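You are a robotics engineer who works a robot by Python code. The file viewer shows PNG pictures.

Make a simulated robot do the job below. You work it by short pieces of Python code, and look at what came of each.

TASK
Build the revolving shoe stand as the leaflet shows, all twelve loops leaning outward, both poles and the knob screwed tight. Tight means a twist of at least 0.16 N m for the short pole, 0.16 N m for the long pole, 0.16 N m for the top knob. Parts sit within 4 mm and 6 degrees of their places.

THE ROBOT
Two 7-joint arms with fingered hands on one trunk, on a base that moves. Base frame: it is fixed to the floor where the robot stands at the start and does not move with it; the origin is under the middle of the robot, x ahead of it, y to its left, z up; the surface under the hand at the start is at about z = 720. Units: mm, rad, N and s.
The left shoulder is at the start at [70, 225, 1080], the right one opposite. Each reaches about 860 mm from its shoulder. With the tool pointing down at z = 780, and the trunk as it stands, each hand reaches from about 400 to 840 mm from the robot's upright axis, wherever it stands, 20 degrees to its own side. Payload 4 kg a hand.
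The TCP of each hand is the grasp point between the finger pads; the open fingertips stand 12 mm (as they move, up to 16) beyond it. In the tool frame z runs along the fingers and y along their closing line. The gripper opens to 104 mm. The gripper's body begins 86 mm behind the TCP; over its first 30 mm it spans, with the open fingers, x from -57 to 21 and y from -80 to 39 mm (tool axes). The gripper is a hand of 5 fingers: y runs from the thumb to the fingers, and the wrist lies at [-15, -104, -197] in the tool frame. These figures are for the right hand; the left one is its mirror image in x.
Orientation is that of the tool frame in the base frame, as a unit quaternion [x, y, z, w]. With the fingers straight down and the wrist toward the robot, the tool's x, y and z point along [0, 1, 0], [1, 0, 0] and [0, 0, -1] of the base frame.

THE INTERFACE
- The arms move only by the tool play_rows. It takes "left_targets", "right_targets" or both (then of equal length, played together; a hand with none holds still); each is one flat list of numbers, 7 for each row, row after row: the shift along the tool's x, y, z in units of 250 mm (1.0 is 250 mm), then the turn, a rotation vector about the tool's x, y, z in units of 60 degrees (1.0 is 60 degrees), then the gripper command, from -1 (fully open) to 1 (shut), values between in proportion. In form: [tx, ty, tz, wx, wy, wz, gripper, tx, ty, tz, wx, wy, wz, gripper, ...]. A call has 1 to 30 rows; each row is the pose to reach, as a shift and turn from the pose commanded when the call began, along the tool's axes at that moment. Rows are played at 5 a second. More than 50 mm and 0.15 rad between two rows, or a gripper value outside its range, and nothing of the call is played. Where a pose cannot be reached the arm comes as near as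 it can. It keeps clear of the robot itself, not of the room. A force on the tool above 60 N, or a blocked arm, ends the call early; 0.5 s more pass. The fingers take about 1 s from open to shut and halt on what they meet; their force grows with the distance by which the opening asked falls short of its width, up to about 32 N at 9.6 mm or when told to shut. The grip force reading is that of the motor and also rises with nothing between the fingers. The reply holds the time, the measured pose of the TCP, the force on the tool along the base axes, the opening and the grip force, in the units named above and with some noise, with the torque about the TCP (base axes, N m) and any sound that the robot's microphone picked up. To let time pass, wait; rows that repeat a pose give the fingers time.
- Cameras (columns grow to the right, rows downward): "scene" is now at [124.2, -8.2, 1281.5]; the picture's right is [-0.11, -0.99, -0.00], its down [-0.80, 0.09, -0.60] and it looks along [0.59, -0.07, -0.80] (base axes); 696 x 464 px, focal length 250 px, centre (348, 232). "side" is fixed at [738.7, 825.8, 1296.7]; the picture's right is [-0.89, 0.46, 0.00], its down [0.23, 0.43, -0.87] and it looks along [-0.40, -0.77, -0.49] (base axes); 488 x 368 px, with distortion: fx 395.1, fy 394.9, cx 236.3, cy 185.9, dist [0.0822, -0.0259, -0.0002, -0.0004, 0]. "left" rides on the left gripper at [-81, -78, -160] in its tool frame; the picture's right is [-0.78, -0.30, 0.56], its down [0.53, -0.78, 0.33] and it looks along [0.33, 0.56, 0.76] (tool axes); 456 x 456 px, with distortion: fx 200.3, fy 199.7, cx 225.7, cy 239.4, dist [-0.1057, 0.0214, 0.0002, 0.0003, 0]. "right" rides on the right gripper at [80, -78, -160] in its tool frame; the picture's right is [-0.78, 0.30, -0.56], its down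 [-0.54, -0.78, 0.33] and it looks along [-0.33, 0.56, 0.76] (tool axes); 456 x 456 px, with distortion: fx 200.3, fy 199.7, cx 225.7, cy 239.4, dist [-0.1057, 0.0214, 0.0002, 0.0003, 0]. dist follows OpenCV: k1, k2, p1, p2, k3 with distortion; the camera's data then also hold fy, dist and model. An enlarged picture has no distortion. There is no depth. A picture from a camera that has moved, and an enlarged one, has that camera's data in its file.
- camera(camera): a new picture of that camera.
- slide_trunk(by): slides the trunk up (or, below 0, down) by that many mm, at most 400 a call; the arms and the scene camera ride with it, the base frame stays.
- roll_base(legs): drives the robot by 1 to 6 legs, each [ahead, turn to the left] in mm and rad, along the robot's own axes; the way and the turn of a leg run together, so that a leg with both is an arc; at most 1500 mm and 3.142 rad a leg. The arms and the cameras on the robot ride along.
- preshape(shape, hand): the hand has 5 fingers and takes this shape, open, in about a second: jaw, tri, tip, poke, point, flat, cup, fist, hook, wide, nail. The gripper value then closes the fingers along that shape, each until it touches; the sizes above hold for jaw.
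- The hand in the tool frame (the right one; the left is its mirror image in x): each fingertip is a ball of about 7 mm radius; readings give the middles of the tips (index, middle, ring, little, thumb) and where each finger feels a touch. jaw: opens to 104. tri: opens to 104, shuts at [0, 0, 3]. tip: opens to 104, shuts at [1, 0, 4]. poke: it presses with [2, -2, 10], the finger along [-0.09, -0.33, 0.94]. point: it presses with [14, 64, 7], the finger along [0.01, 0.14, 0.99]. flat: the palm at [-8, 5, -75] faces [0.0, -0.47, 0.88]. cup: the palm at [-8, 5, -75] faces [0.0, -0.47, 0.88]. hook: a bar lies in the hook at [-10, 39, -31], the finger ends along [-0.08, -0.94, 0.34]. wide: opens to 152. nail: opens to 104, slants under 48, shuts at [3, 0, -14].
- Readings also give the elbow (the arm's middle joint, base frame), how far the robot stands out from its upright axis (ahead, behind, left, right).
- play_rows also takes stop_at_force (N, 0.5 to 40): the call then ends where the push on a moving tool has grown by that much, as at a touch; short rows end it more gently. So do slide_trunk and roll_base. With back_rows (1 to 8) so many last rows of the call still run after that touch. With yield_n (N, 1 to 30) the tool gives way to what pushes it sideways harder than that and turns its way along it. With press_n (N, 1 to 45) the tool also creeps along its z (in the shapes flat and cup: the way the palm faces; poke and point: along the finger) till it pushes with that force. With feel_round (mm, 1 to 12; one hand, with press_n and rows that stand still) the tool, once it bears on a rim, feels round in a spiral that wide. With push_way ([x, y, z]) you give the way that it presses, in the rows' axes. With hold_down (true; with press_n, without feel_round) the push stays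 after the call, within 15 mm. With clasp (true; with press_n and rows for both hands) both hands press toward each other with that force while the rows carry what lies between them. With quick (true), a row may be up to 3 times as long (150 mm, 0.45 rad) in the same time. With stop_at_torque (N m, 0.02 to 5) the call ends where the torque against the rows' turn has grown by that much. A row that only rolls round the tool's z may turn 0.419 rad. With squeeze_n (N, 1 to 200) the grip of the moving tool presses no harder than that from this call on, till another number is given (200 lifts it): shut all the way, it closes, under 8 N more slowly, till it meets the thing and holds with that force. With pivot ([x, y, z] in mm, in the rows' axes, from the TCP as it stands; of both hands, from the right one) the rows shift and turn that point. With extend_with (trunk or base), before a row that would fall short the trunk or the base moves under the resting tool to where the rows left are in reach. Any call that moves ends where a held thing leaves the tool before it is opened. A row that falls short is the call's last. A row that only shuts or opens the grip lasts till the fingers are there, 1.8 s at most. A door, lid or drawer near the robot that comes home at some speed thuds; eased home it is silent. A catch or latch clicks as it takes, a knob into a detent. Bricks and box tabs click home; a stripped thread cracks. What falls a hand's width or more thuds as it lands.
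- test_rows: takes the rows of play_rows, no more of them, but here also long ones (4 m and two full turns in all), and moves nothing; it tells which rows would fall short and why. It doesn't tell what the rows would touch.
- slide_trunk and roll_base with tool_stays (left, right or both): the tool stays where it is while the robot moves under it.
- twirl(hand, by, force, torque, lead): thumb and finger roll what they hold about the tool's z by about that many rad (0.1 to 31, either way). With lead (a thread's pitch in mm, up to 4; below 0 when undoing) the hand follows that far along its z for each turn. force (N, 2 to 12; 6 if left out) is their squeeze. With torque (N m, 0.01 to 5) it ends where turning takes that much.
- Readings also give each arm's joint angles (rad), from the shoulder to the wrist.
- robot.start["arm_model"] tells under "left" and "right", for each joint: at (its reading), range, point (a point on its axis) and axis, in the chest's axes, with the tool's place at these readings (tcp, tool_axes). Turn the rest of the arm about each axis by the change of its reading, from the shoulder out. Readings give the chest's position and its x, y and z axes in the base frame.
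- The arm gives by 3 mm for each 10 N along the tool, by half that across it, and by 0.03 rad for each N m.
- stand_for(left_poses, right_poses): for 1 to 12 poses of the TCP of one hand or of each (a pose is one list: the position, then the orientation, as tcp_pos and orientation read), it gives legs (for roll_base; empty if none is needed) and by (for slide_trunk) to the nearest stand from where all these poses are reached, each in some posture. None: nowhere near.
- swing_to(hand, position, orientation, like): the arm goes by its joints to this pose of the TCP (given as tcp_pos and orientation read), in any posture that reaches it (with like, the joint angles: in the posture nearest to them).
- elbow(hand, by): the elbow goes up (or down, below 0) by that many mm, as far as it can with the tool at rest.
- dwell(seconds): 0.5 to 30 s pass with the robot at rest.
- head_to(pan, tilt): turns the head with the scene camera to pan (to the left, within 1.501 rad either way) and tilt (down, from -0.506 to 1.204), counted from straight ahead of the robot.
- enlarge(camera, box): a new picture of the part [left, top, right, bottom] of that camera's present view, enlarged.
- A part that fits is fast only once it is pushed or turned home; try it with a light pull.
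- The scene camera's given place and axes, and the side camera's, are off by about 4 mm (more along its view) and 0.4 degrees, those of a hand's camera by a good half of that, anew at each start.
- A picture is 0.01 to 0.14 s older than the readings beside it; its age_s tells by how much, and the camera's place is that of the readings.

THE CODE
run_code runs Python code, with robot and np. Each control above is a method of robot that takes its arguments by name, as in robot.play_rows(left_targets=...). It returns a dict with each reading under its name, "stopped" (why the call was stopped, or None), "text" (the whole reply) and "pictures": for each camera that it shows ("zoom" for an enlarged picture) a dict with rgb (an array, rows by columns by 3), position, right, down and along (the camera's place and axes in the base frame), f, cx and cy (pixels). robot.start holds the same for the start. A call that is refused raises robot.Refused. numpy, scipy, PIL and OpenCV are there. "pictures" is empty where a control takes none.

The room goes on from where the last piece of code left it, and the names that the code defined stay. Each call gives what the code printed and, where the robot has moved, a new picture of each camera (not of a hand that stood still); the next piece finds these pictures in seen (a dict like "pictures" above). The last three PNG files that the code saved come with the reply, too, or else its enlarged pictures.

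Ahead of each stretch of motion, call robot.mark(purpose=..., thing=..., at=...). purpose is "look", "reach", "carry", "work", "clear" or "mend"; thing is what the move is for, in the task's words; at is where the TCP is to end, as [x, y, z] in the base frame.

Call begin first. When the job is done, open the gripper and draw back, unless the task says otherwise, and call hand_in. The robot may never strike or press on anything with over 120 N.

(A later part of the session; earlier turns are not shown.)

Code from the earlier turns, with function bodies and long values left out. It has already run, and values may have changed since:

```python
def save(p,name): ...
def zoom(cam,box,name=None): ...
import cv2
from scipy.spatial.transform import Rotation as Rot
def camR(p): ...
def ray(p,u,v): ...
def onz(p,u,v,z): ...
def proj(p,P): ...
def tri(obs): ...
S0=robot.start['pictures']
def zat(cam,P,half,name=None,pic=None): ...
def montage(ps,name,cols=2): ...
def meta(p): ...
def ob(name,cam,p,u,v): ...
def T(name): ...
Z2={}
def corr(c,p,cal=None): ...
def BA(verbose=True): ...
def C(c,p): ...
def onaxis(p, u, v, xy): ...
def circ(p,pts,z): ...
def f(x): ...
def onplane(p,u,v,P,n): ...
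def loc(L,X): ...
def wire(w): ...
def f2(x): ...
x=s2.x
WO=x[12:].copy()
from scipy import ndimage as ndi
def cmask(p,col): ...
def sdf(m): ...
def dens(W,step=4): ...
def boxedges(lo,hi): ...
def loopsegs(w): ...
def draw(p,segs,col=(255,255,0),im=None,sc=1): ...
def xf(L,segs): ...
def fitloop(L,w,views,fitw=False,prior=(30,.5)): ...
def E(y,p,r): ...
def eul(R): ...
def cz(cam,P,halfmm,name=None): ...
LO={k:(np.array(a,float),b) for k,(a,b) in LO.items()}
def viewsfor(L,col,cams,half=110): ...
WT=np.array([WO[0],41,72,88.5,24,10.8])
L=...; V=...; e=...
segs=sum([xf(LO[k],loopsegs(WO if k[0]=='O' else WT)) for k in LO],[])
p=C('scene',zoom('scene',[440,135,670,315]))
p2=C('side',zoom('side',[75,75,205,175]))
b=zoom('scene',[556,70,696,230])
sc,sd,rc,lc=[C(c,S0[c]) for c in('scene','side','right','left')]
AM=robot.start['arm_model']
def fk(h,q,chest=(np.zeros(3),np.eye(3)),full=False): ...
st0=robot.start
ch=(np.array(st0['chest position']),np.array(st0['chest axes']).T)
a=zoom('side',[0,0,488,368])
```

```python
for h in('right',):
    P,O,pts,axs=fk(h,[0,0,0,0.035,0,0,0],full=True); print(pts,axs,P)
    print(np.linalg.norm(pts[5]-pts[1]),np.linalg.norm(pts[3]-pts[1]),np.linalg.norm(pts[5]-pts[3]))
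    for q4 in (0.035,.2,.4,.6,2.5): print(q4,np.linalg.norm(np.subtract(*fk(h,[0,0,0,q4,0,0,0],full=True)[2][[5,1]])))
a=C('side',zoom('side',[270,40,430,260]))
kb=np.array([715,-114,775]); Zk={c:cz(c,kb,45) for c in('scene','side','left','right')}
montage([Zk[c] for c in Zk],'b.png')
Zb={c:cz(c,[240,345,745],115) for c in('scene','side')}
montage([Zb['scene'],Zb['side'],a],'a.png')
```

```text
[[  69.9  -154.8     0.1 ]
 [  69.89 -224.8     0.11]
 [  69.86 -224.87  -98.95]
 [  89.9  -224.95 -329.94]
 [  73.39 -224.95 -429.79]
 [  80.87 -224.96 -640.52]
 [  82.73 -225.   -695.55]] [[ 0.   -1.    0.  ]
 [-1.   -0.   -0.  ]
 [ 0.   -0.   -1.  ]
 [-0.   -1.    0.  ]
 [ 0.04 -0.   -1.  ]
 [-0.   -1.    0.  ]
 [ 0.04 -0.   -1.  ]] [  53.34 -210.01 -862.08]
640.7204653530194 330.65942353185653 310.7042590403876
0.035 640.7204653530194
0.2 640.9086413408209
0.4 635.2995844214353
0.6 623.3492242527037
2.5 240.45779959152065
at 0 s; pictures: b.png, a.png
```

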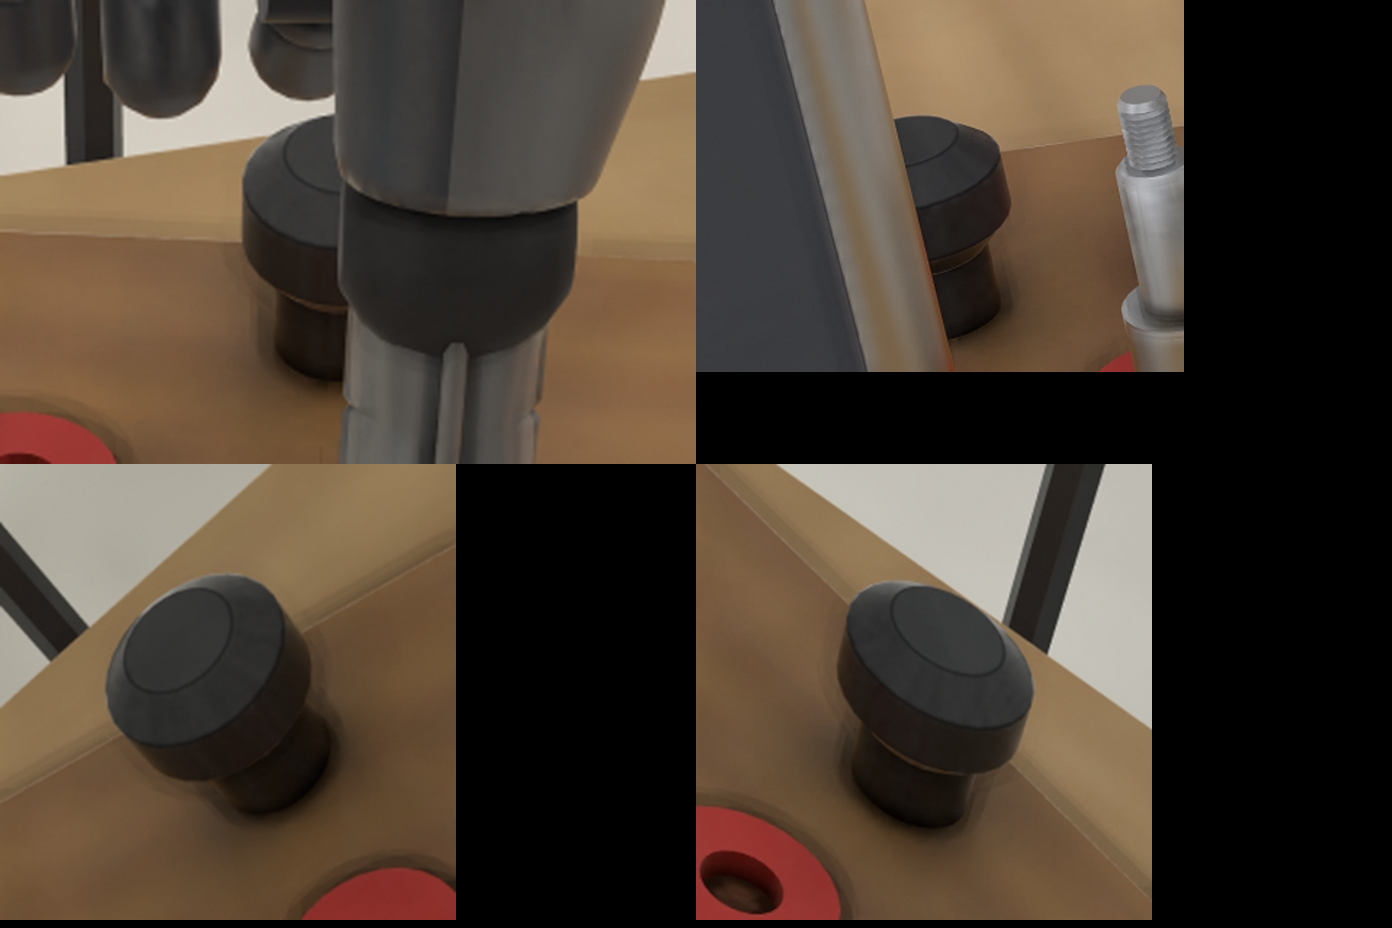

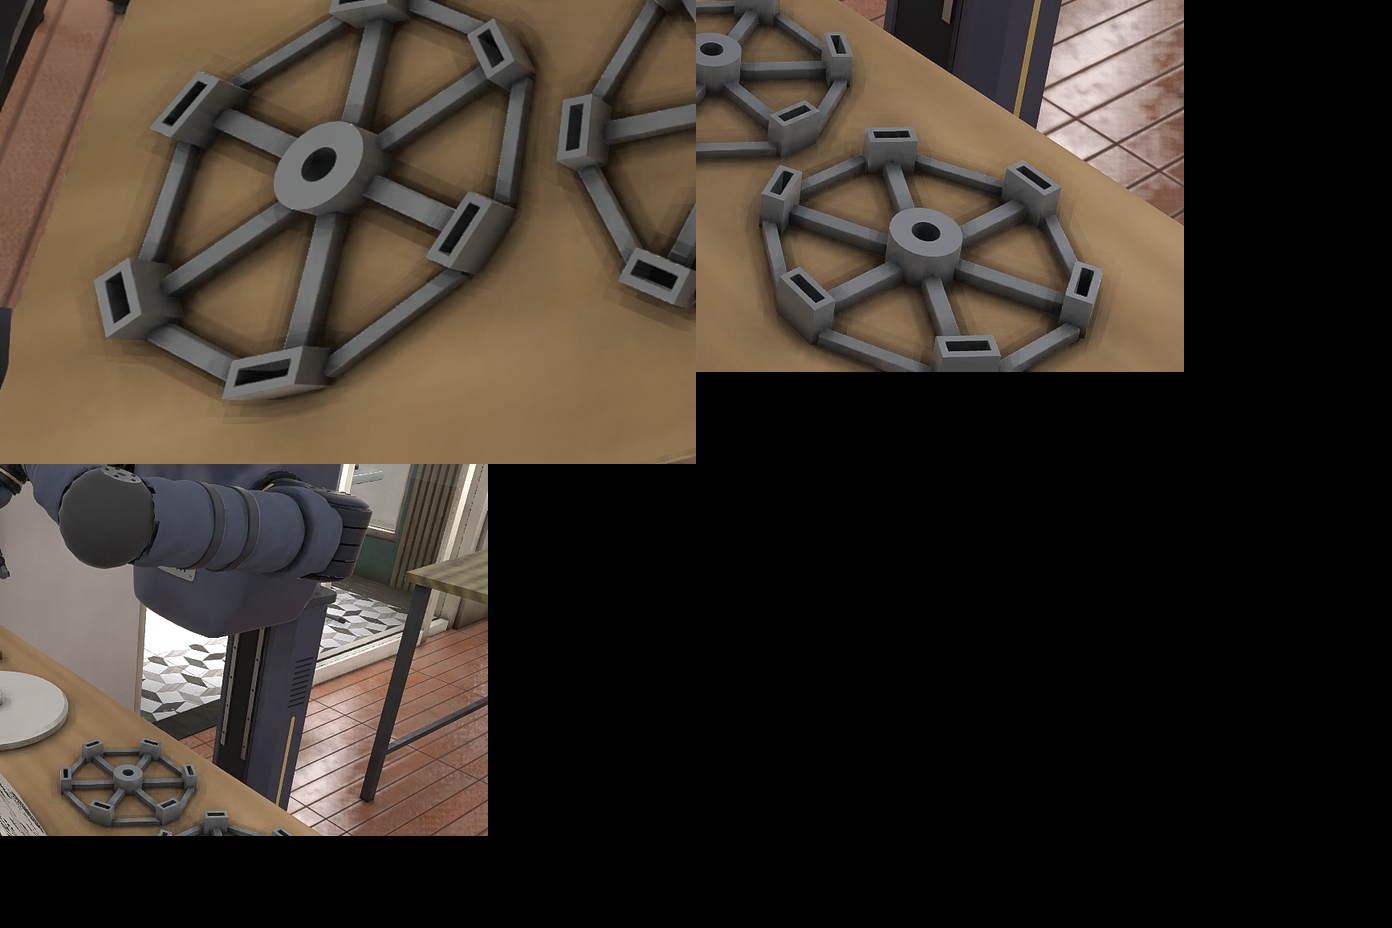

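```python
kt=tri([(Zk['left'],178,176),(Zk['right'],251,166),(Zk['side'],219,141)]);print('knob top',kt)
kt=kt[0]
print([onaxis(Zk['scene'],u,v,kt) for u,v in [(243,185),(244,245),(276,300),(276,345)]],[onaxis(Zk['side'],u-696,v,kt) for u,v in [(1003,160),(1011,200),(993,250),(1001,300)]])
hb=tri([(Zb['scene'],318,164),(Zb['side'],230,232)]);print('hubB',hb); hubB=hb[0]
for (a,b) in [((491,49),(891-696,134)),((457,229),(1032-696,177)),((262,373),(1085-696,281)),((118,296),(968-696,346)),((184,105),(806-696,288))]:
    X=onz(Zb['scene'],*a,745); print(X,np.linalg.norm((X-hubB)[:2]),np.degrees(np.arctan2(*(X-hubB)[1::-1])))
print('holeB',circ(Zb['scene'],[(301,170),(335,159),(323,147),(313,182)],745),circ(Zb['scene'],[(274,180),(363,150),(330,121),(306,210)],745))
print('pegs',tri([(C('scene',Z2['scene']),380,280),(C('left',Z2['left']),262,265),(C('right',Z2['right']),696-456,286)]),tri([(C('side',Z2['side']),273,146),(C('left',Z2['left']),381,206),(C('right',Z2['right']),776-456,361)]))
print('w2',onz(C('side',Z2['side']),274,176,750.5),onz(C('left',Z2['left']),337,232,750.5),onz(C('right',Z2['right']),290,338,750.5))
pc_=C('side',a if False else zoom('side',[270,40,430,260]))
for u,v,y in [(272,200,80),(225,200,-80),(215,172,120),(150,140,-120)]:
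    o,d=ray(pc_,u,v); print(o+d*(y-o[1])/d[1])

LAST=dict(robot.start)
def upd(r):
    for k,v in r.items():
        if k not in('pictures',): LAST[k]=v
    return r
def pose(h): return np.array(LAST[h+'_tcp_pos'],float),Rot.from_quat(LAST[h+'_orientation']).as_matrix()
def chest(): return np.array(LAST['chest position'],float),np.array(LAST['chest axes'],float).T
def Rz(a): return Rot.from_euler('z',a,degrees=True).as_matrix()
def Rx(a): return Rot.from_euler('x',a,degrees=True).as_matrix()
def Ry(a): return Rot.from_euler('y',a,degrees=True).as_matrix()
R0=np.array([[0,1,0],[1,0,0],[0,0,-1.]]).T
def down(yaw): return Rz(yaw)@R0     # yaw = heading of the tool's y (thumb -> fingers)
def ik(h,P,R,q0,ch,iters=60):
    q=np.array(q0,float); rg=np.array(AM[h]['range'])
    for it in range(iters):
        p,O,pts,axs=fk(h,q,ch,True)
        e=np.r_[(P-p)/300,Rot.from_matrix(R@O.T).as_rotvec()]
        if np.linalg.norm(e)<1e-3: break
        J=np.r_[np.cross(axs,p-pts).T/300,axs.T]
        dq=J.T@np.linalg.solve(J@J.T+1e-3*np.eye(6),e); dq*=min(1,.3/np.abs(dq).max())
        q=np.clip(q+dq,rg[:,0]+.02,rg[:,1]-.02)
    return q,np.linalg.norm(e[:3])*300,np.linalg.norm(e[3:]),pts
def mkrows(h,poses,start=None,pivot=None):
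    P0,Q0=start or pose(h); out=[]
    for P,R,g in poses:
        out+=list(Q0.T@(P-P0)/250)+list(Rot.from_matrix(Q0.T@R).as_rotvec()/np.radians(60))+[float(np.clip(g,-1,1))]
    return [float(v) for v in out]
def test(h,poses):
    r=robot.test_rows(**{h+'_targets':mkrows(h,[(np.array(p[0],float),p[1],0) for p in poses])}); return r['text']
print(test('right',[([686,-416,900],down(-60)),([686,-416,730],down(-60))]))
print(test('right',[([686,-416,900],down(-90)),([686,-416,730],down(-90))]))
print(test('left',[([660,-20,960],down(50)),([676,7,820],down(50))]))
```

```text
knob top (array([ 719.18, -113.12,  789.69]), [0.5, 0.8, 1.3])
[(np.float64(782.1), 20.0), (np.float64(767.1), 19.5), (np.float64(753.0), 12.8), (np.float64(741.1), 12.5)] [(np.float64(778.9), 18.5), (np.float64(768.0), 18.3), (np.float64(755.6), 12.0), (np.float64(741.7), 11.2)]
hubB (array([274.2 , 371.54, 744.03]), [0.2, 0.2])
[324.48 296.48 745.  ] 90.3462902603159 -56.182605803679756
[235.3  291.34 745.  ] 89.13896474646504 -115.8739758132635
[184.33 364.81 745.  ] 90.12196226895026 -175.71582769624752
[223.89 445.47 745.  ] 89.42562077570146 124.23738065320477
[312.45 452.26 745.  ] 89.31776087153101 64.64699723630378
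holeB (array([273.95, 370.59]), np.float64(8.19866094087594)) (array([273.94, 370.17]), np.float64(21.15044823051962))
pegs (array([662.09, -66.89, 758.21]), [0.8, 0.5, 0.5]) (array([ 649.53, -136.45,  757.06]), [0.1, 0.4, 0.4])
w2 [ 654.78 -110.32  750.5 ] [ 656.52 -110.19  750.5 ] [ 656.22 -109.5   750.5 ]
[-39.35  80.   816.85]
[-81.17 -80.   740.66]
[124.97 120.   914.18]
[  75.73 -120.    876.28]
every row is in reach
right fingertips at the last pose, as now bent (base frame): [[721.0, -463.0, 727.0], [707.0, -473.0, 726.0], [692.0, -481.0, 730.0], [678.0, -487.0, 750.0], [657.0, -365.0, 728.0]]
every row is in reach
right fingertips at the last pose, as now bent (base frame): [[693.0, -474.0, 727.0], [676.0, -475.0, 726.0], [659.0, -475.0, 730.0], [644.0, -473.0, 749.0], [687.0, -357.0, 728.0]]
every row is in reach
left fingertips at the last pose, as now bent (base frame): [[718.0, 47.0, 816.0], [705.0, 59.0, 815.0], [693.0, 70.0, 819.0], [680.0, 78.0, 838.0], [638.0, -39.0, 817.0]]
at 0 s; pictures: scene, side, 171_zoom.png
```

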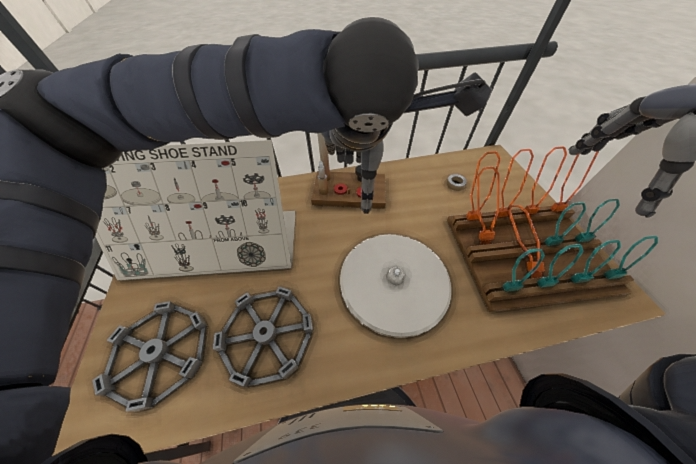

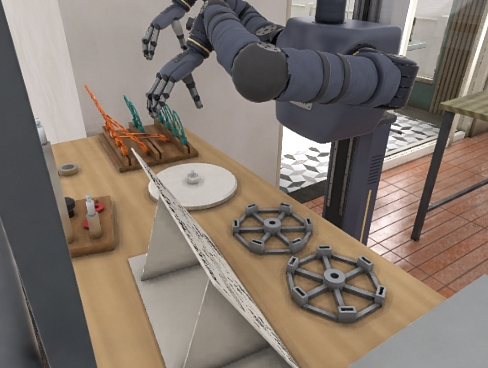

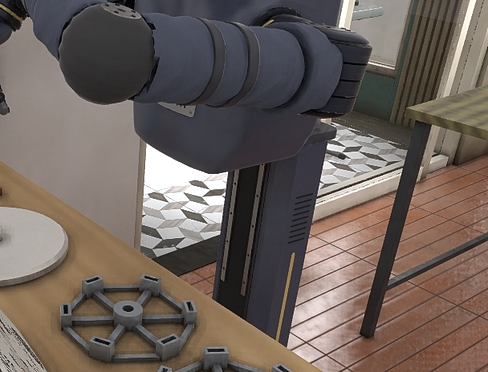

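```python
def chain(pts,rs,step=9):
    o=[]
    for (a,ra),(b,rb) in zip(list(zip(pts,rs))[:-1],list(zip(pts,rs))[1:]):
        a=np.array(a,float);b=np.array(b,float); n=max(1,int(np.linalg.norm(b-a)/max(step,min(ra,rb)*.6)))
        o+=[np.r_[a+(b-a)*t,ra+(rb-ra)*t] for t in np.arange(n)/n]
    return o+[np.r_[np.array(pts[-1],float),rs[-1]]]
KN=[(11,17,-86),(-9,17,-85),(-28,14,-88),(-46,8,-94)]
def finger(kn,tip,l1=46,l2=30,l3=24):
    kn=np.array(kn,float);tip=np.array(tip,float); d=tip[1:]-kn[1:]; D=np.linalg.norm(d); best=None
    for b in np.linspace(0,1.7,60):
        v=np.array([l1+l2*np.cos(b)+l3*np.cos(1.7*b),l2*np.sin(b)+l3*np.sin(1.7*b)]); e=abs(np.linalg.norm(v)-D)
        if best is None or e<best[0]: best=(e,b,v)
    _,b,v=best; a0=np.arctan2(d[0],d[1])+np.arctan2(v[1],v[0]); s=D/np.linalg.norm(v)
    p1=kn[1:]+s*l1*np.array([np.sin(a0),np.cos(a0)]); p2=p1+s*l2*np.array([np.sin(a0-b),np.cos(a0-b)])
    return [kn,np.r_[kn[0]+(tip[0]-kn[0])*.45,p1],np.r_[kn[0]+(tip[0]-kn[0])*.75,p2],tip]
def handmodel(h,tips):
    tips=np.array(tips,float).copy()
    if h=='left': tips[:,0]*=-1
    S=[];lab=[]
    def add(s,l): S.extend(s); lab.extend([l]*len(s))
    for i in range(4): add(chain(finger(KN[i],tips[i],*((46,30,24) if i<3 else (42,27,22))),[11,10,8.5,7.3]),'f%d'%i)
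    t=tips[4]; b=np.array([4,-28,-96.]); m=b+(t-b)*.42+[0,-4,0]; m2=b+(t-b)*.76+[0,-5,0]
    add(chain([b,m,m2,t],[19,13,10,7.5]),'th')
    for x in(5,-15,-38): add(chain([(x,8,-92),(x*.8-3,-35,-122)],[15,20]),'palm')
    add(chain([(-15,-62,-141),(-15,-85,-172),(-15,-104,-197)],[40,42,48]),'wrist')
    add(chain([(86,-88,-174),(86,-88,-174.1)],[29,29])+chain([(20,-85,-170),(70,-92,-185)],[12,12]),'cam')
    S=np.array(S)
    if h=='left': S[:,0]*=-1
    return S,lab
def armmodel(pts):
    return np.array(chain([pts[5],pts[4],pts[3],pts[1]],[50,52,62,60]))
def drawS(p,S,im=None,col=(0,255,0)):
    if im is None: im=np.asarray(p['rgb']).astype('uint8').copy()
    for s in S:
        dep=(s[:3]-p['position'])@p['along']
        if dep<30: continue
        uv=proj(p,s[:3])[0]
        if np.abs(uv).max()<5000: cv2.circle(im,(int(uv[0]),int(uv[1])),int(s[3]*p['f']/dep),col,1,cv2.LINE_AA)
    return im
def handnow(h):
    S,l=handmodel(h,LAST[h+'_fingertips']); P,R=pose(h); return np.c_[S[:,:3]@R.T+P,S[:,3]]
def armnow(h): return armmodel(fk(h,LAST[h+'_joint angles'],chest(),True)[2])
pS=C('side',zoom('side',[130,0,300,125])); pC=C('scene',zoom('scene',[300,10,696,274]))
Sall=np.r_[handnow('left'),handnow('right')]
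montage([cv2.resize(drawS(pS,np.r_[handnow('left')]),None,fx=1.4,fy=1.4),drawS(pC,np.r_[Sall,armnow('left')]),drawS(C('left',S0['left']),handnow('left')),drawS(C('right',S0['right']),handnow('right'))],'a.png')
```

```text
at 0 s; pictures: a.png
```

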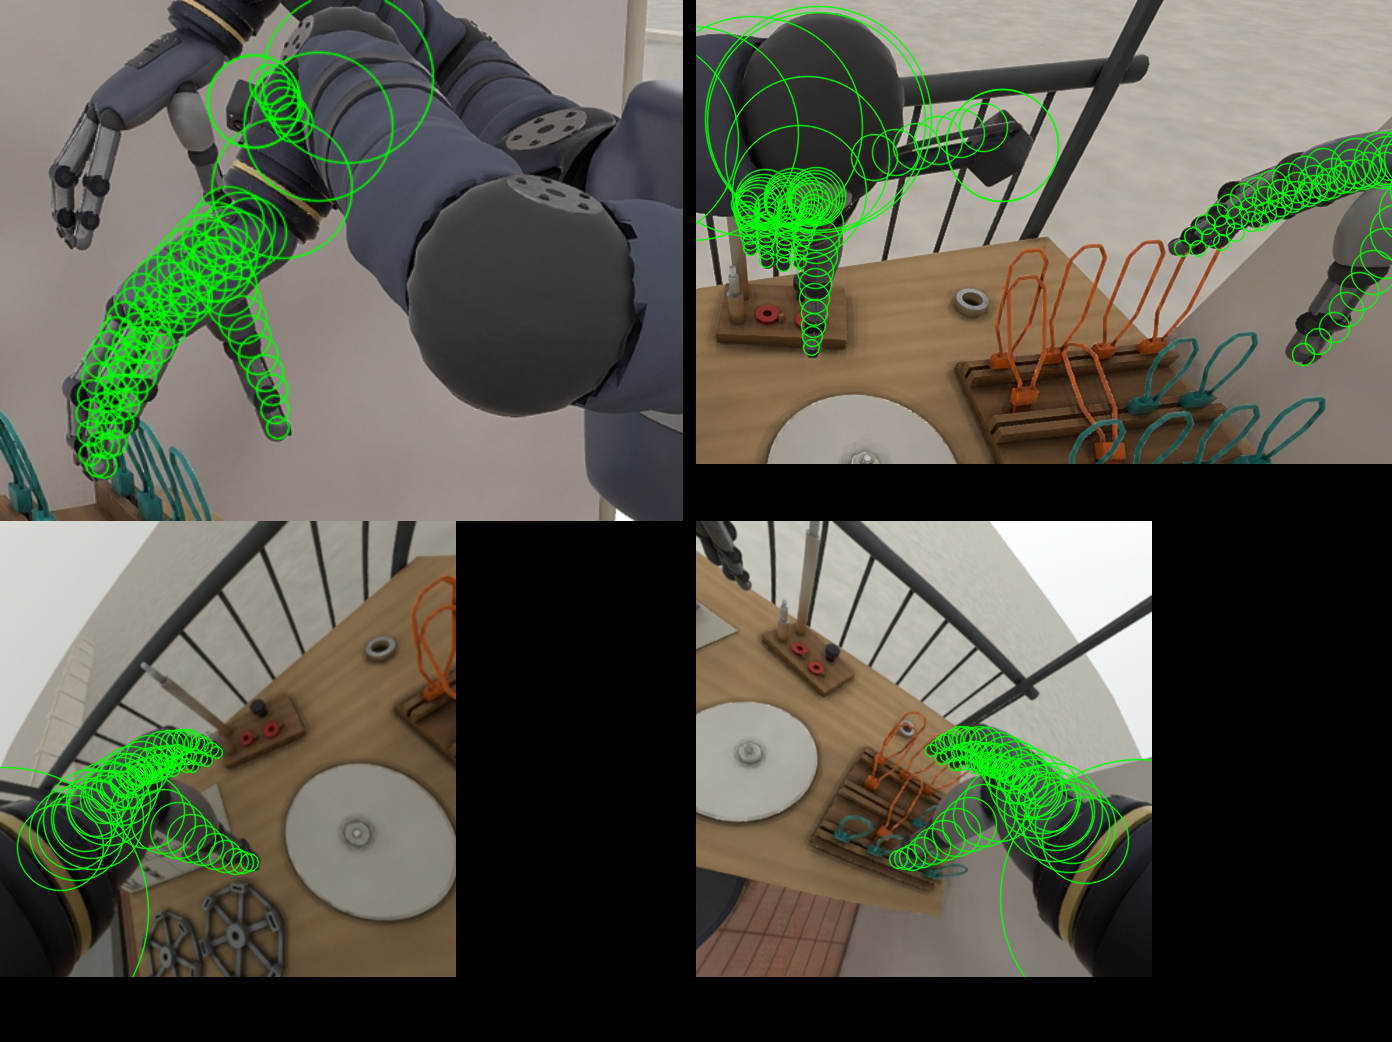

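```python
from scipy.spatial import cKDTree
def handmodel(h,tips):
    tips=np.array(tips,float).copy()
    if h=='left': tips[:,0]*=-1
    S=[];lab=[]
    def add(s,l): S.extend(s); lab.extend([l]*len(s))
    for i in range(4): add(chain(finger(KN[i],tips[i],*((46,30,24) if i<3 else (42,27,22))),[11,10.5,8.5,7.3],5),'f%d'%i)
    t=tips[4]; b=np.array([5,-22,-90.]); m=b+(t-b)*.40; m2=b+(t-b)*.76+[0,-2,0]
    add(chain([b,m,m2,t],[21,14,10,7.5],5),'th')
    for x in(5,-15,-38): add(chain([(x,8,-92),(x*.8-3,-35,-122)],[16,21]),'palm')
    add(chain([(-15,-64,-143),(-15,-85,-172),(-15,-104,-197)],[39,42,47]),'wrist')
    add(chain([(85,-86,-171),(85,-86,-171.1)],[25,25])+chain([(20,-85,-170),(75,-92,-185)],[12,12]),'cam')
    S=np.array(S)
    if h=='left': S[:,0]*=-1
    return S,np.array(lab)
def boxpts(lo,hi,step=3):
    g=[np.linspace(l,u,max(2,int((u-l)/step)+1)) for l,u in zip(lo,hi)]
    X=np.array(np.meshgrid(*g)).reshape(3,-1).T
    m=np.any((X==np.array(lo))|(X==np.array(hi)),1); return X[m]
def cylpts(c,r,z0,z1,step=3):
    o=[]
    for z in np.linspace(z0,z1,max(2,int((z1-z0)/step)+1)):
        for rr in (np.arange(r,0,-step) if z==z1 else [r]):
            a=np.linspace(0,2*np.pi,max(6,int(2*np.pi*rr/step)),endpoint=False); o.append(np.c_[c[0]+rr*np.cos(a),c[1]+rr*np.sin(a),np.full(len(a),z)])
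    return np.concatenate(o)
def looppts(w):
    W=dens(wire(w),3); o=[W+d for d in np.r_[np.eye(3),-np.eye(3)]*2.6]
    return np.concatenate(o+[boxpts((-7,-16,0),(7,16,22)),boxpts((-3,-11,-20),(3,11,0))])
LP={'O':looppts(WO),'T':looppts(WT)}
def wheelpts():
    o=[cylpts((0,0),21,-25,0)]
    for k in range(6):
        R=Rz(60*k); o+=[boxpts((83.5,-15,-25),(96.5,15,0))@R.T,boxpts((20,-5,-25),(84,5,-15))@R.T,boxpts((82,-32,-25),(88,32,-17))@Rz(60*k+30).T]
    return np.concatenate(o)
WP=wheelpts()
ENV={}
def setenv(n,X): ENV[n]=cKDTree(np.array(X,float))
def setloop(k,L): LO[k]=L; setenv(k,LP[k[0]]@L[1].T+L[0])
LO['O4']=(np.array([512.9,-622.3,762.3]),E(0.5,6,0))
for k in list(LO): setloop(k,LO[k])
def quad(a,b,c,d,step=5):
    a,b,c,d=map(np.array,(a,b,c,d)); n=int(np.linalg.norm(b-a)/step)+2; m=int(np.linalg.norm(d-a)/step)+2
    u,v=np.meshgrid(np.linspace(0,1,n),np.linspace(0,1,m)); u=u.reshape(-1,1);v=v.reshape(-1,1)
    return a*(1-u)*(1-v)+b*u*(1-v)+c*u*v+d*(1-u)*v
rk=[boxpts((-134,-162,720),(134,162,735),5)]
for xr in(-100,0,100):
    rk+=[boxpts((xr-13,-160,735),(xr-3.5,160,762)),boxpts((xr+3.5,-160,735),(xr+13,160,762))]
setenv('rack',np.concatenate(rk)@Rz(.45).T+[412,-502,0])
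setenv('leaflet',np.r_[quad((439,102,720),(457,528,720),(606,524,985),(588,97,985)),quad((439,102,720),(457,528,720),(648,524,725),(630,98,725)),quad((450,160,720),(620,155,720),(560,157,930),(555,157,930))])
setenv('wall',quad((-300,-826,500),(640,-721,500),(640,-721,1700),(-300,-826,1700),10))
setenv('table',quad((228,-720,720),(869,-648,720),(735,570,720),(92,495,720),6))
setenv('railing',np.r_[quad((850,-640,700),(705,700,700),(705,700,1050),(850,-640,1050),10)]+[30,0,0])
setenv('block',boxpts((-63,-109,720),(63,109,742))@Rz(-10.2).T+[691.5,-72.7,0])
AX=np.array([375.2,-144.7]); SP=np.array([676.4,7.2]); LPp=np.array([735,-4.6]); KB=np.array([719.2,-113.1]); W1=np.array([677.6,-44.1]); W2=np.array([655.8,-110.]); RG=np.array([686.2,-416.])
def polepts(c,z0,ln): return np.r_[cylpts(c,12,z0,z0+ln),cylpts(c,7.5,z0+ln,z0+ln+34),cylpts(c,5,z0+ln+34,z0+ln+50)]
setenv('sp',polepts(SP,742,60)); setenv('lp',polepts(LPp,742,240))
setenv('knob',np.r_[cylpts(KB,12,742,760),cylpts(KB,19,764,781),cylpts(KB,12,781,790)])
setenv('w1',cylpts(W1,20,742,750.5)); setenv('w2',cylpts(W2,20,742,750.5)); setenv('pegs',np.r_[cylpts((662.1,-66.9),4.5,742,758),cylpts((649.5,-136.4),4.5,742,758)])
setenv('ring',cylpts(RG,28,720,736)); setenv('base',np.r_[cylpts(AX,120,720,739,5),cylpts(AX,18,739,758),cylpts(AX,5,758,774)])
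hubA=np.array([285.6,153.,745]); hubB=np.array([274.1,371.,745])
setenv('whA',WP@Rz(35).T+hubA); setenv('whB',WP@Rz(4.3).T+hubB)
def clear(S,lab,skip=(),lim=40):
    out={}
    for n,t in ENV.items():
        if n in skip: continue
        d=t.query(S[:,:3],distance_upper_bound=150)[0]-S[:,3]; i=np.argmin(d)
        if d[i]<lim: out[n]=(round(float(d[i]),1),str(lab[i]))
    return out
def jawtips(h,w):
    a=np.array([[6,59,3],[-11,59,4],[-28,60,0],[-43,57,-19],[0,-60,2]],float); b=np.array([[6,7,4],[-11,7,4],[-27,8,0],[-42,10,-12],[0,-8,3]],float)
    t=b+(a-b)*w/104
    if h=='left': t[:,0]*=-1
    return t
def body(h,P,R,tips,q=None,ch=None):
    S,lab=handmodel(h,tips); S=np.c_[S[:,:3]@R.T+P,S[:,3]]
    if q is not None:
        A=armmodel(fk(h,q,ch or chest(),True)[2]); S=np.r_[S,A]; lab=np.r_[lab,['arm']*len(A)]
    return S,lab
def swivels(h,P,R,ch,q0=None,n=7,span=1.2):
    q,e,er,pts=ik(h,P,R,q0 if q0 is not None else LAST[h+'_joint angles'],ch,200); out=[(q,e,er,pts)]
    for sg in(1,-1):
        qq=q.copy(); prev=None
        for k in range(n):
            p,O,pt,axs=fk(h,qq,ch,True); J=np.r_[np.cross(axs,p-pt).T/300,axs.T]; nv=np.linalg.svd(J)[2][-1]
            if prev is None: nv=nv*sg
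            elif nv@prev<0: nv=-nv
            prev=nv; qq,e,er,pt=ik(h,P,R,qq+nv*.3,ch); out.append((qq,e,er,pt))
    return sorted([o for o in out if o[1]<1.5 and o[2]<.01],key=lambda o:o[3][3][2])
for dx,dz,yaw in[(0,0,-90),(70,0,-90),(70,50,-105)]:
    ch=(np.array([dx,0,1080.+dz]),np.eye(3)); P=np.r_[RG,733]; R=down(yaw); print(dx,dz,yaw)
    for q,e,er,pts in swivels('right',P,R,ch)[::2]:
        print('  ',q,pts[3],clear(*body('right',P,R,jawtips('right',75),q,ch),skip=('ring','table')))
```

```text
0 0 -90
   [ 1.05  0.1   0.15  0.57 -0.72 -1.51  1.41] [ 364.63 -261.28  934.71] {'O1': (12.1, 'arm'), 'O5': (28.5, 'arm')}
   [ 1.07  0.05  0.36  0.57 -0.92 -1.47  1.36] [ 367.41 -246.79  937.48] {'O1': (17.6, 'arm'), 'O5': (35.4, 'arm')}
   [ 1.09 -0.01  0.56  0.57 -1.12 -1.41  1.33] [ 370.78 -233.33  943.23] {'O1': (23.1, 'arm')}
   [ 1.11  0.32 -0.67  0.57  0.08 -1.58  1.63] [ 361.37 -315.52  953.03] {'O1': (-8.2, 'arm'), 'O5': (13.8, 'arm'), 'T1': (34.7, 'arm')}
   [ 1.2   0.39 -1.09  0.57  0.47 -1.55  1.74] [ 364.56 -332.48  975.62] {'O1': (-8.0, 'arm'), 'O5': (15.6, 'arm')}
   [ 1.31  0.41 -1.53  0.57  0.85 -1.48  1.83] [ 370.26 -339.13 1002.32] {'O1': (-1.8, 'arm'), 'O5': (23.8, 'arm')}
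   [ 1.43  0.39 -1.96  0.57  1.23 -1.38  1.89] [ 377.58 -334.68 1029.12] {'O1': (7.8, 'arm'), 'O5': (36.2, 'arm')}
   [ 1.53  0.33 -2.39  0.57  1.62 -1.27  1.91] [ 385.44 -319.57 1051.94] {'O1': (17.8, 'arm')}
70 0 -90
   [ 0.73  0.16  0.04  1.15 -0.56 -1.76  1.29] [ 372.58 -278.11  851.3 ] {'O1': (3.8, 'arm'), 'O5': (9.4, 'arm'), 'T1': (25.5, 'arm')}
   [ 0.74  0.27 -0.13  1.15 -0.37 -1.81  1.4 ] [ 369.24 -308.85  857.23] {'O1': (-9.6, 'arm'), 'O5': (-4.2, 'arm'), 'T1': (-1.5, 'arm')}
   [ 0.76  0.37 -0.31  1.15 -0.18 -1.84  1.5 ] [ 367.8  -337.28  868.58] {'O1': (-21.8, 'arm'), 'O5': (-15.8, 'arm'), 'T1': (-21.6, 'arm')}
   [ 0.86  0.54 -0.67  1.15  0.19 -1.84  1.72] [ 370.19 -383.74  903.93] {'O1': (-40.4, 'arm'), 'O2': (38.1, 'arm'), 'O5': (-19.3, 'arm'), 'T1': (-20.8, 'arm'), 'T2': (15.7, 'arm')}
   [ 1.03  0.66 -1.07  1.15  0.53 -1.77  1.91] [ 378.31 -413.24  949.77] {'O1': (-37.6, 'arm'), 'O2': (27.0, 'arm'), 'O5': (-9.5, 'arm'), 'T1': (22.2, 'arm'), 'T2': (28.7, 'arm')}
   [ 1.25  0.71 -1.49  1.15  0.83 -1.66  2.06] [ 390.43 -425.01  999.56] {'O1': (-24.2, 'arm'), 'O2': (32.0, 'arm'), 'O5': (10.5, 'arm')}
   [ 1.48  0.69 -1.93  1.15  1.11 -1.5   2.17] [ 405.53 -419.38 1049.85] {'O1': (-2.5, 'arm'), 'O5': (33.0, 'arm')}
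   [ 1.68  0.58 -2.35  1.15  1.4  -1.31  2.23] [ 423.03 -394.72 1097.64] {'O1': (17.9, 'arm')}
70 50 -105
   [ 0.81  0.11  0.1   0.85 -0.64 -1.72  1.6 ] [ 391.77 -264.64  919.61] {'O1': (13.0, 'arm'), 'O5': (25.8, 'arm'), 'railing': (33.4, 'cam')}
   [ 0.81  0.2  -0.09  0.85 -0.44 -1.76  1.68] [ 389.08 -287.64  922.03] {'O1': (2.6, 'arm'), 'O5': (15.2, 'arm'), 'railing': (33.4, 'cam')}
   [ 0.83  0.28 -0.28  0.85 -0.24 -1.79  1.76] [ 388.09 -309.48  928.7 ] {'O1': (-8.5, 'arm'), 'O5': (7.8, 'arm'), 'T1': (32.9, 'arm'), 'railing': (33.4, 'cam')}
   [ 0.9   0.41 -0.66  0.85  0.15 -1.8   1.93] [ 390.92 -346.55  952.62] {'O1': (-20.3, 'arm'), 'O5': (2.2, 'arm'), 'T1': (32.9, 'arm'), 'railing': (33.4, 'cam')}
   [ 1.03  0.51 -1.07  0.85  0.52 -1.75  2.08] [ 399.19 -371.32  986.46] {'O1': (-17.8, 'arm'), 'O5': (10.4, 'arm'), 'railing': (33.4, 'cam')}
   [ 1.2   0.55 -1.5   0.85  0.88 -1.64  2.2 ] [ 411.45 -381.6  1025.18] {'O1': (-3.7, 'arm'), 'O5': (29.8, 'arm'), 'railing': (33.4, 'cam')}
   [ 1.37  0.53 -1.93  0.85  1.22 -1.51  2.28] [ 426.26 -376.52 1064.39] {'O1': (15.1, 'arm'), 'railing': (33.4, 'cam')}
   [ 1.52  0.45 -2.35  0.85  1.56 -1.35  2.31] [ 442.02 -355.66 1099.48] {'O1': (34.7, 'arm'), 'railing': (33.4, 'cam')}
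at 0 s; pictures: none, as the robot has not moved
```

```python
def worst(h,P,R,tips,ch,skip):
    sw=swivels(h,P,R,ch,n=6)
    if not sw: return None
    cs=[min([v[0] for v in clear(*body(h,P,R,tips,q,ch),skip=skip,lim=80).values()]+[80]) for q,e,er,pts in sw]
    return sw[0][3][5],round(float(np.linalg.norm(sw[0][3][5]-sw[0][3][1]))),cs,[int(s[3][3][2]) for s in sw[::4]],round(float(min(s[0][5] for s in sw)),2)
for dx,dz,yaw,t in[(0,0,-50,35),(0,0,-45,35),(0,0,-60,25),(0,0,-55,30),(0,0,-35,40),(60,50,-55,30),(100,150,-90,0),(150,200,-90,0)]:
    ch=(np.array([dx,0,1080.+dz]),np.eye(3)); P=np.r_[RG,733]; R=down(yaw)@Ry(-t)
    print(dx,dz,yaw,t,worst('right',P,R,jawtips('right',75),ch,('ring','table')))
```

```text
0 0 -50 35 None
0 0 -45 35 (array([ 683.64, -270.76,  903.2 ]), 640, [41.3, 44.4, 38.2, 35.4, 33.0, 31.1, 29.5, 29.4, 29.9, 31.1, 32.9, 35.2, 37.9], [971, 975, 988, 1001], -1.36)
0 0 -60 25 None
0 0 -55 30 None
0 0 -35 40 (array([ 666.75, -261.58,  893.78]), 626, [46.6, 50.8, 39.4, 32.7, 26.7, 21.9, 18.1, 16.2, 16.2, 18.3, 22.3, 27.7, 34.1], [918, 934, 982, 1031], -1.43)
60 50 -55 30 (array([ 696.43, -281.25,  911.37]), 610, [30.9, 40.6, 20.5, 9.9, 0.9, -5.1, -6.8, -4.0, 1.0, 7.7, 16.3, 26.5, 36.4], [924, 947, 1011, 1078], -1.62)
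100 150 -90 0 (array([ 671.22, -311.45,  930.3 ]), 591, [17.2, 9.2, 0.9, -4.5, -7.1, -7.9, -6.3, -1.0, 6.5, 13.6, 21.1, 29.0, 37.1], [967, 998, 1073, 1148], -1.53)
150 200 -90 0 (array([ 671.22, -311.44,  930.31]), 578, [15.0, 7.6, 1.3, -2.7, -4.6, -2.5, 3.3, 10.7, 17.9, 25.9, 34.3, 42.9, 48.9], [988, 1033, 1111, 1183], -1.49)
at 0 s; pictures: none, as the robot has not moved
```

```python
def G(w): return 1-2*w/104
GR={'left':-1.,'right':-1.}
def path(h,wps,v=42,w=.135,blend=25,n=None,start=None,ease=True):
    P0,Q0=start or pose(h); pts=[(P0,Q0,GR[h])]
    for wp in wps:
        P=np.array(wp[0],float) if wp[0] is not None else pts[-1][0]; R=wp[1] if len(wp)>1 and wp[1] is not None else pts[-1][1]; g=wp[2] if len(wp)>2 and wp[2] is not None else pts[-1][2]
        pts.append((P,R,g))
    X=[];qp=None
    for (a,Ra,ga),(b,Rb,gb) in zip(pts[:-1],pts[1:]):
        rv=Rot.from_matrix(Rb@Ra.T).as_rotvec(); m=max(2,int(max(np.linalg.norm(b-a),np.linalg.norm(rv)*v/w)))
        t=np.arange(m)/m; q=(Rot.from_rotvec(np.outer(t,rv))*Rot.from_matrix(Ra)).as_quat()
        X.append(np.c_[a+np.outer(t,b-a),q,ga+(gb-ga)*t])
    X=np.concatenate(X+[np.r_[pts[-1][0],Rot.from_matrix(pts[-1][1]).as_quat(),pts[-1][2]][None]])
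    for i in range(1,len(X)):
        if X[i,3:7]@X[i-1,3:7]<0: X[i,3:7]*=-1
    if blend and len(pts)>2:
        k=min(len(X)-1,int(blend*2)); Y=np.r_[2*X[0]-X[k:0:-1],X,2*X[-1]-X[-2:-k-2:-1]]
        X=ndi.gaussian_filter1d(Y,blend/2,axis=0,mode='nearest',truncate=min(4,k/(blend/2)))[k:-k]
    Rr=Rot.from_quat(X[:,3:7]); ds=np.maximum(np.linalg.norm(np.diff(X[:,:3],axis=0),axis=1)/v,(Rr[1:]*Rr[:-1].inv()).magnitude()/w)+1e-9
    s=np.r_[0,np.cumsum(ds)]; N=n or max(1,int(np.ceil(s[-1]+(1.6 if ease and s[-1]>.3 else 0))))
    vel=np.ones(N)
    if ease and N>=3:
        i=np.arange(N); vel=np.minimum(1,np.minimum((i+1)/2.2,(N-i)/2.6))
    ss=np.cumsum(vel)/vel.sum()*s[-1]; Y=np.array([np.interp(ss,s,X[:,j]) for j in range(8)]).T
    return [(y[:3],Rot.from_quat(y[3:7]).as_matrix(),float(np.clip(y[7],-1,1))) for y in Y]
def tipsat(h,g,shape=None): return jawtips(h,52*(1-g))
def check(h,rows,skip=(),held=None,lim=25,hskip=(),other=True,ch=None,q=None,tips=None):
    q=np.array(q if q is not None else LAST[h+'_joint angles']); ch=ch or chest(); best={}; emax=0; prev=None; dense=[]
    for r in rows:
        if prev is not None: dense.append(((r[0]+prev[0])/2,Rot.from_matrix([r[1],prev[1]]).mean().as_matrix(),(r[2]+prev[2])/2))
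        dense.append(r); prev=r
    o='left' if h=='right' else 'right'; O=np.r_[handnow(o),armnow(o)]
    for i,(P,R,g) in enumerate(dense):
        q,e,er,pts=ik(h,P,R,q,ch); emax=max(emax,e,er*100)
        S,lab=body(h,P,R,tips if tips is not None else tipsat(h,g),q,ch); c=clear(S,lab,skip,lim)
        if held is not None:
            Hs=np.c_[held@R.T+P,np.zeros(len(held))]; c.update({n+'*':v for n,v in clear(Hs,['held']*len(Hs),tuple(skip)+tuple(hskip),lim).items()})
        if other:
            d=(np.linalg.norm(S[:,None,:3]-O[None,:,:3],axis=2)-S[:,None,3]-O[None,:,3]).min()
            if d<lim+15: c['otherarm']=(round(float(d),1),'')
        for n_,v_ in c.items():
            if n_ not in best or v_[0]<best[n_][0]: best[n_]=v_+(i/2,)
    print(h,len(rows),'rows; ik err',round(emax,1),'q',q,'elbow',pts[3],'\n  ',best); return q
def show(r,hs=('left','right')):
    for h in hs:
        P,R=pose(h); print(h,P,'R',eul(R@R0.T),'w',LAST[h+'_width'],'ff',LAST[h+'_finger_force'],'F',LAST[h+'_contact_force'],'T',LAST[h+'_wrist_torque'],'el',LAST[h+'_elbow'])
    ex=[l for l in r['text'].split('\n') if not any(l.startswith(k) for k in('left_','right_','clock','trunk travel','robot x','stands out','chest','head pan'))]
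    print('t',LAST['clock'],'stopped:',r['stopped'],ex,'chest z',LAST['chest position'][2])
def play(rowsd,quiet=False,**kw):
    hs=list(rowsd); N=len(rowsd[hs[0]]); st={h:pose(h) for h in hs}; nch=int(np.ceil(N/30)); sz=int(np.ceil(N/nch))
    for i in range(0,N,sz):
        args={h+'_targets':mkrows(h,rowsd[h][i:i+sz],st[h]) for h in hs}
        r=upd(robot.play_rows(**args,**kw))
        for h in hs: st[h]=rowsd[h][min(i+sz,N)-1][:2]; GR[h]=rowsd[h][min(i+sz,N)-1][2]
        if r['stopped']: break
    if not quiet or r['stopped']: show(r,hs)
    return r
def mark(p,t,at): robot.mark(purpose=p,thing=t,at=[float(v) for v in at])
mark('reach','grey ring',[686,-416,733])
r=upd(robot.preshape(shape='tip',hand='right')); print(r['text'])
mark('reach','short pole',[676,7,825])
r=upd(robot.preshape(shape='tip',hand='left')); print(LAST['left_fingertips'])
```

```text
clock: 0.9
left_tcp_pos: [436.3, -61.0, 995.8]
left_orientation: [0.707, 0.707, 0.0, 0.0]
left_contact_force: [0.5, -0.1, 0.3]
left_wrist_torque: [0.01, -0.01, -0.01]
left_width: 103.4
left_finger_force: 0.2
left_shape: jaw
left_fingertips: [[-5.9, 58.3, 2.5], [10.7, 59.2, 4.3], [28.2, 59.6, -0.8], [42.8, 57.2, -18.4], [-0.4, -58.8, 2.1]]
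left_joint angles: [1.745, 0.145, -1.361, 1.943, 1.171, -1.85, 1.693]
left_elbow: [393.8, 253.2, 1141.2]
right_tcp_pos: [340.1, -377.4, 1055.2]
right_orientation: [0.707, 0.707, 0.0, 0.0]
right_contact_force: [0.1, 0.2, 0.3]
right_wrist_torque: [0.0, -0.03, -0.03]
right_width: 103.0
right_finger_force: 0.1
right_shape: tip
right_fingertips: [[0.7, 58.4, 2.9], [-8.6, -2.9, -42.8], [-25.5, -7.0, -52.2], [-36.6, -8.1, -56.1], [0.3, -59.4, 2.3]]
right_joint angles: [1.183, 1.874, -0.545, 2.321, 1.772, -1.405, 0.576]
right_elbow: [-3.7, -540.8, 1129.8]
trunk travel left (down, up): [-575.0, 365.0]
robot x, y, heading: [0.4, -1.0, -0.0]
stands out: [513.0, 270.0, 318.0, 619.0]
chest position: [1.5, -0.2, 1079.6]
chest axes: [[1.0, 0.0, -0.0001], [0.0, 1.0, 0.0002], [0.0001, -0.0002, 1.0]]
head pan, tilt: [-0.112, 0.934]
[[-1.2, 57.6, 2.2], [9.3, -3.3, -42.4], [25.0, -6.5, -50.9], [36.7, -7.8, -54.5], [-0.4, -58.8, 2.1]]
at 2 s; pictures: scene, side
```

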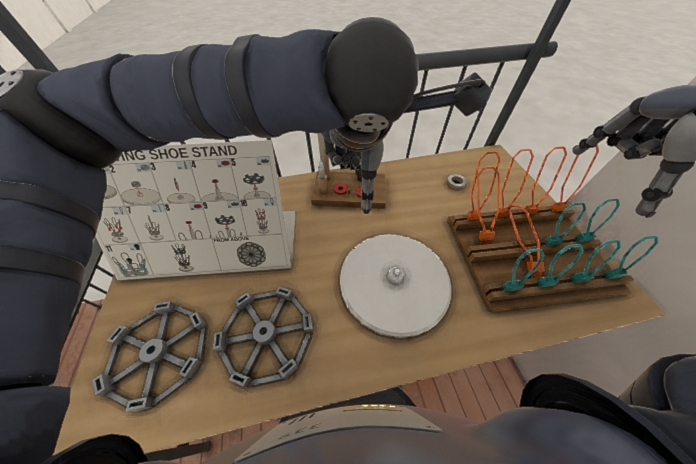

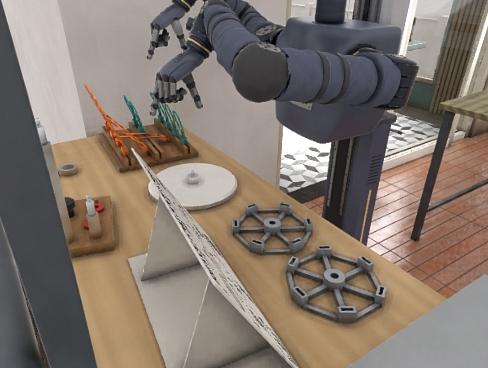

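```python
def tiptips(h,w):
    y=7.3+w/2*.99
    t=np.array([[1,y-.4,3.3],[-9,-3,-42.6],[-25.3,-6.8,-51.5],[-36.6,-8,-55.3],[0.3,-y-.3,2.5]])
    if h=='left': t[:,0]*=-1
    return t
def tipsat(h,g): return (tiptips if LAST[h+'_shape'] in('tip','nail') else jawtips)(h,52*(1-g))
pS=cz('side',pose('left')[0]+[0,0,50],90); pC=cz('scene',pose('right')[0]+[0,0,50],90); pR=C('right',zoom('right',[170,160,370,360])); pL=cz('scene',pose('left')[0]+[0,0,50],70)
def thin(S): return S[::2]
montage([np.hstack([pS['rgb'],drawS(pS,thin(handnow('left')))]),np.hstack([pR['rgb'],drawS(pR,thin(handnow('right')))]),np.hstack([pC['rgb'],drawS(pC,thin(handnow('right')))])],'a.png',1)
```

```text
at 2 s; pictures: a.png
```

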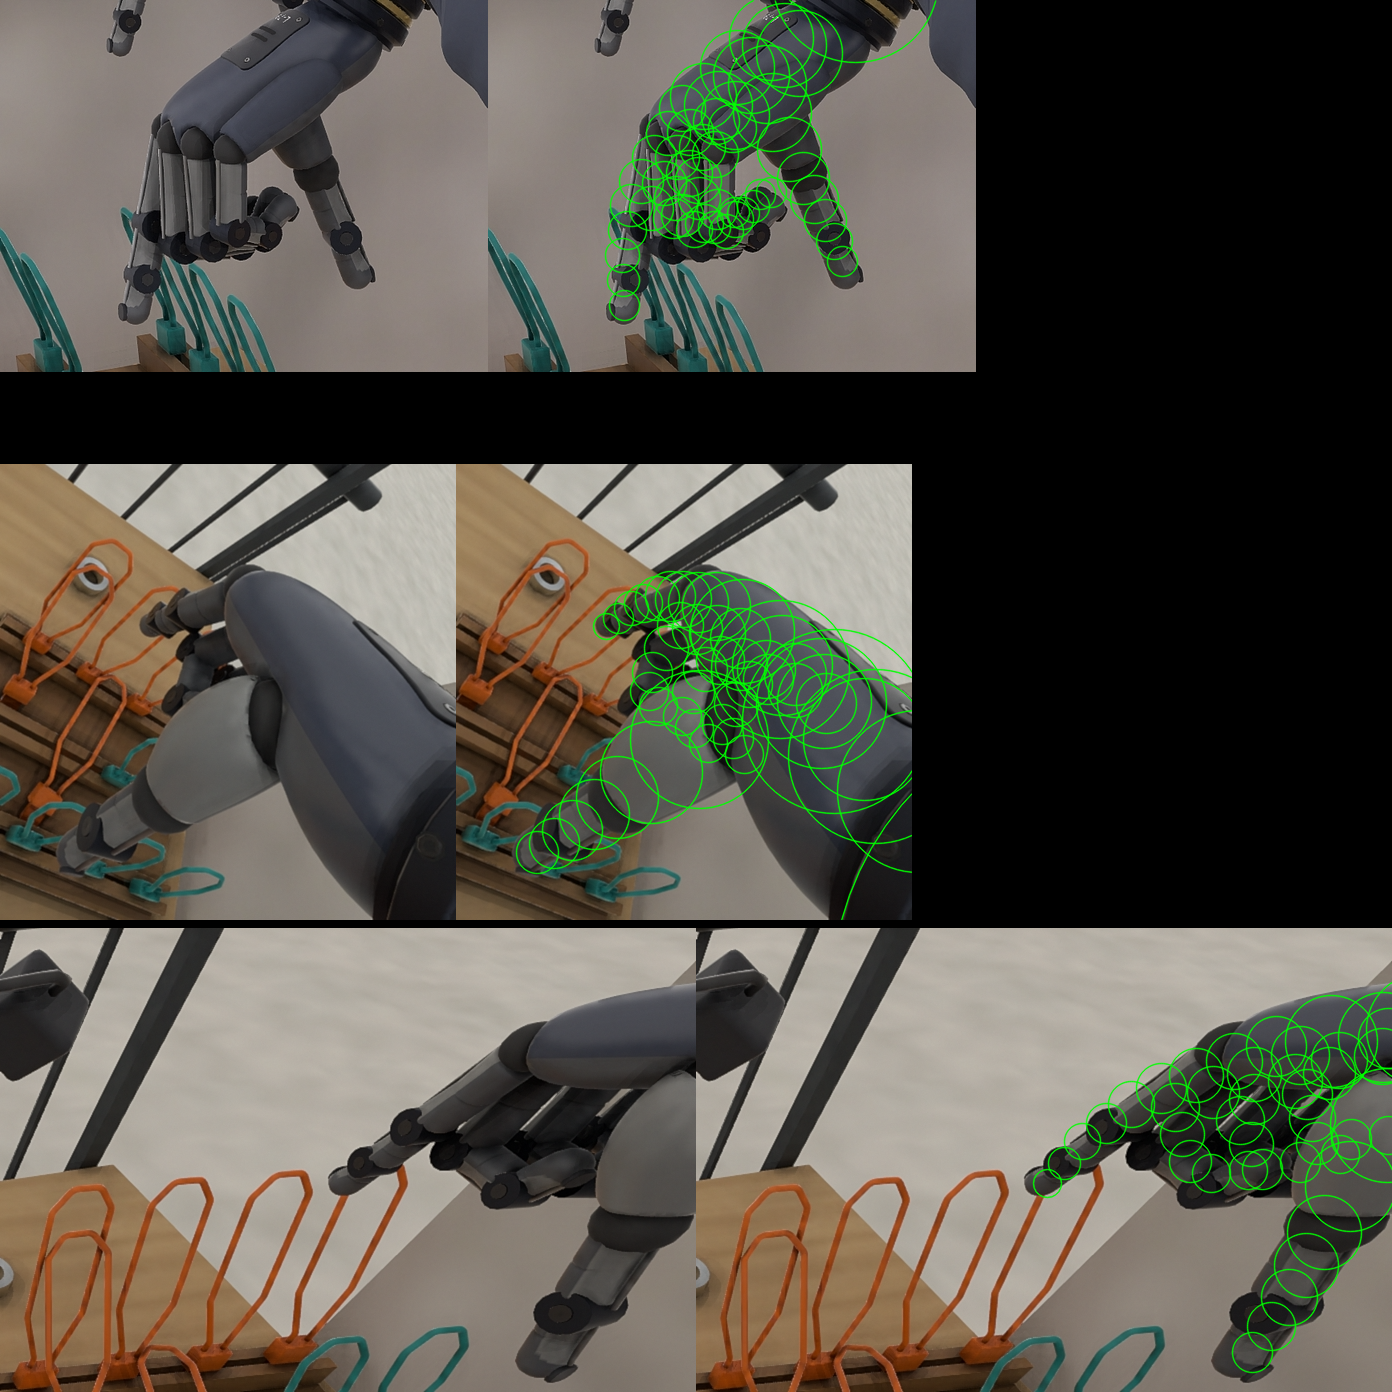

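```python
Pr,Rr=pose('right')
for a,b in [((444,224),(187,186)),((497,264),(172,236)),((405,199),(182,143)),((358,236),(160,152)),((552,385),(88,358)),((520,120),(245,112))]:
    X,e=tri([(pC,*a),(pR,*b)]); print(Rr.T@(X-Pr),e)
Pl,Rl=pose('left')
for uv,x_ in [((235,234),42),((203,243),27),((175,247),10),((146,224),-5),((143,279),-3),((268,236),38),((346,238),0),((228,146),46),((197,141),28)]:
    print(Rl.T@(onplane(pS,*uv,Pl+Rl[:,0]*(x_+7),Rl[:,0])-Pl))
```

```text
[ -6.15  36.93 -26.91] [1.7, 1.7]
[ -3.58   6.51 -29.32] [0.9, 0.9]
[  5.92  51.56 -31.58] [0.9, 0.9]
[ 2.5  60.39 -7.02] [0.4, 0.4]
[  9.27 -49.66 -17.28] [0.3, 0.3]
[ 13.85  32.65 -78.66] [0.8, 0.8]
[ 49.    21.83 -41.8 ]
[ 34.    32.73 -35.02]
[ 17.    41.23 -29.68]
[  2.    49.85 -38.02]
[  4.    54.56 -12.28]
[ 45.     4.44 -37.41]
[  7.   -49.99 -18.81]
[ 53.    23.32 -83.41]
[ 35.    31.81 -82.62]
at 2 s; pictures: none, as the robot has not moved
```

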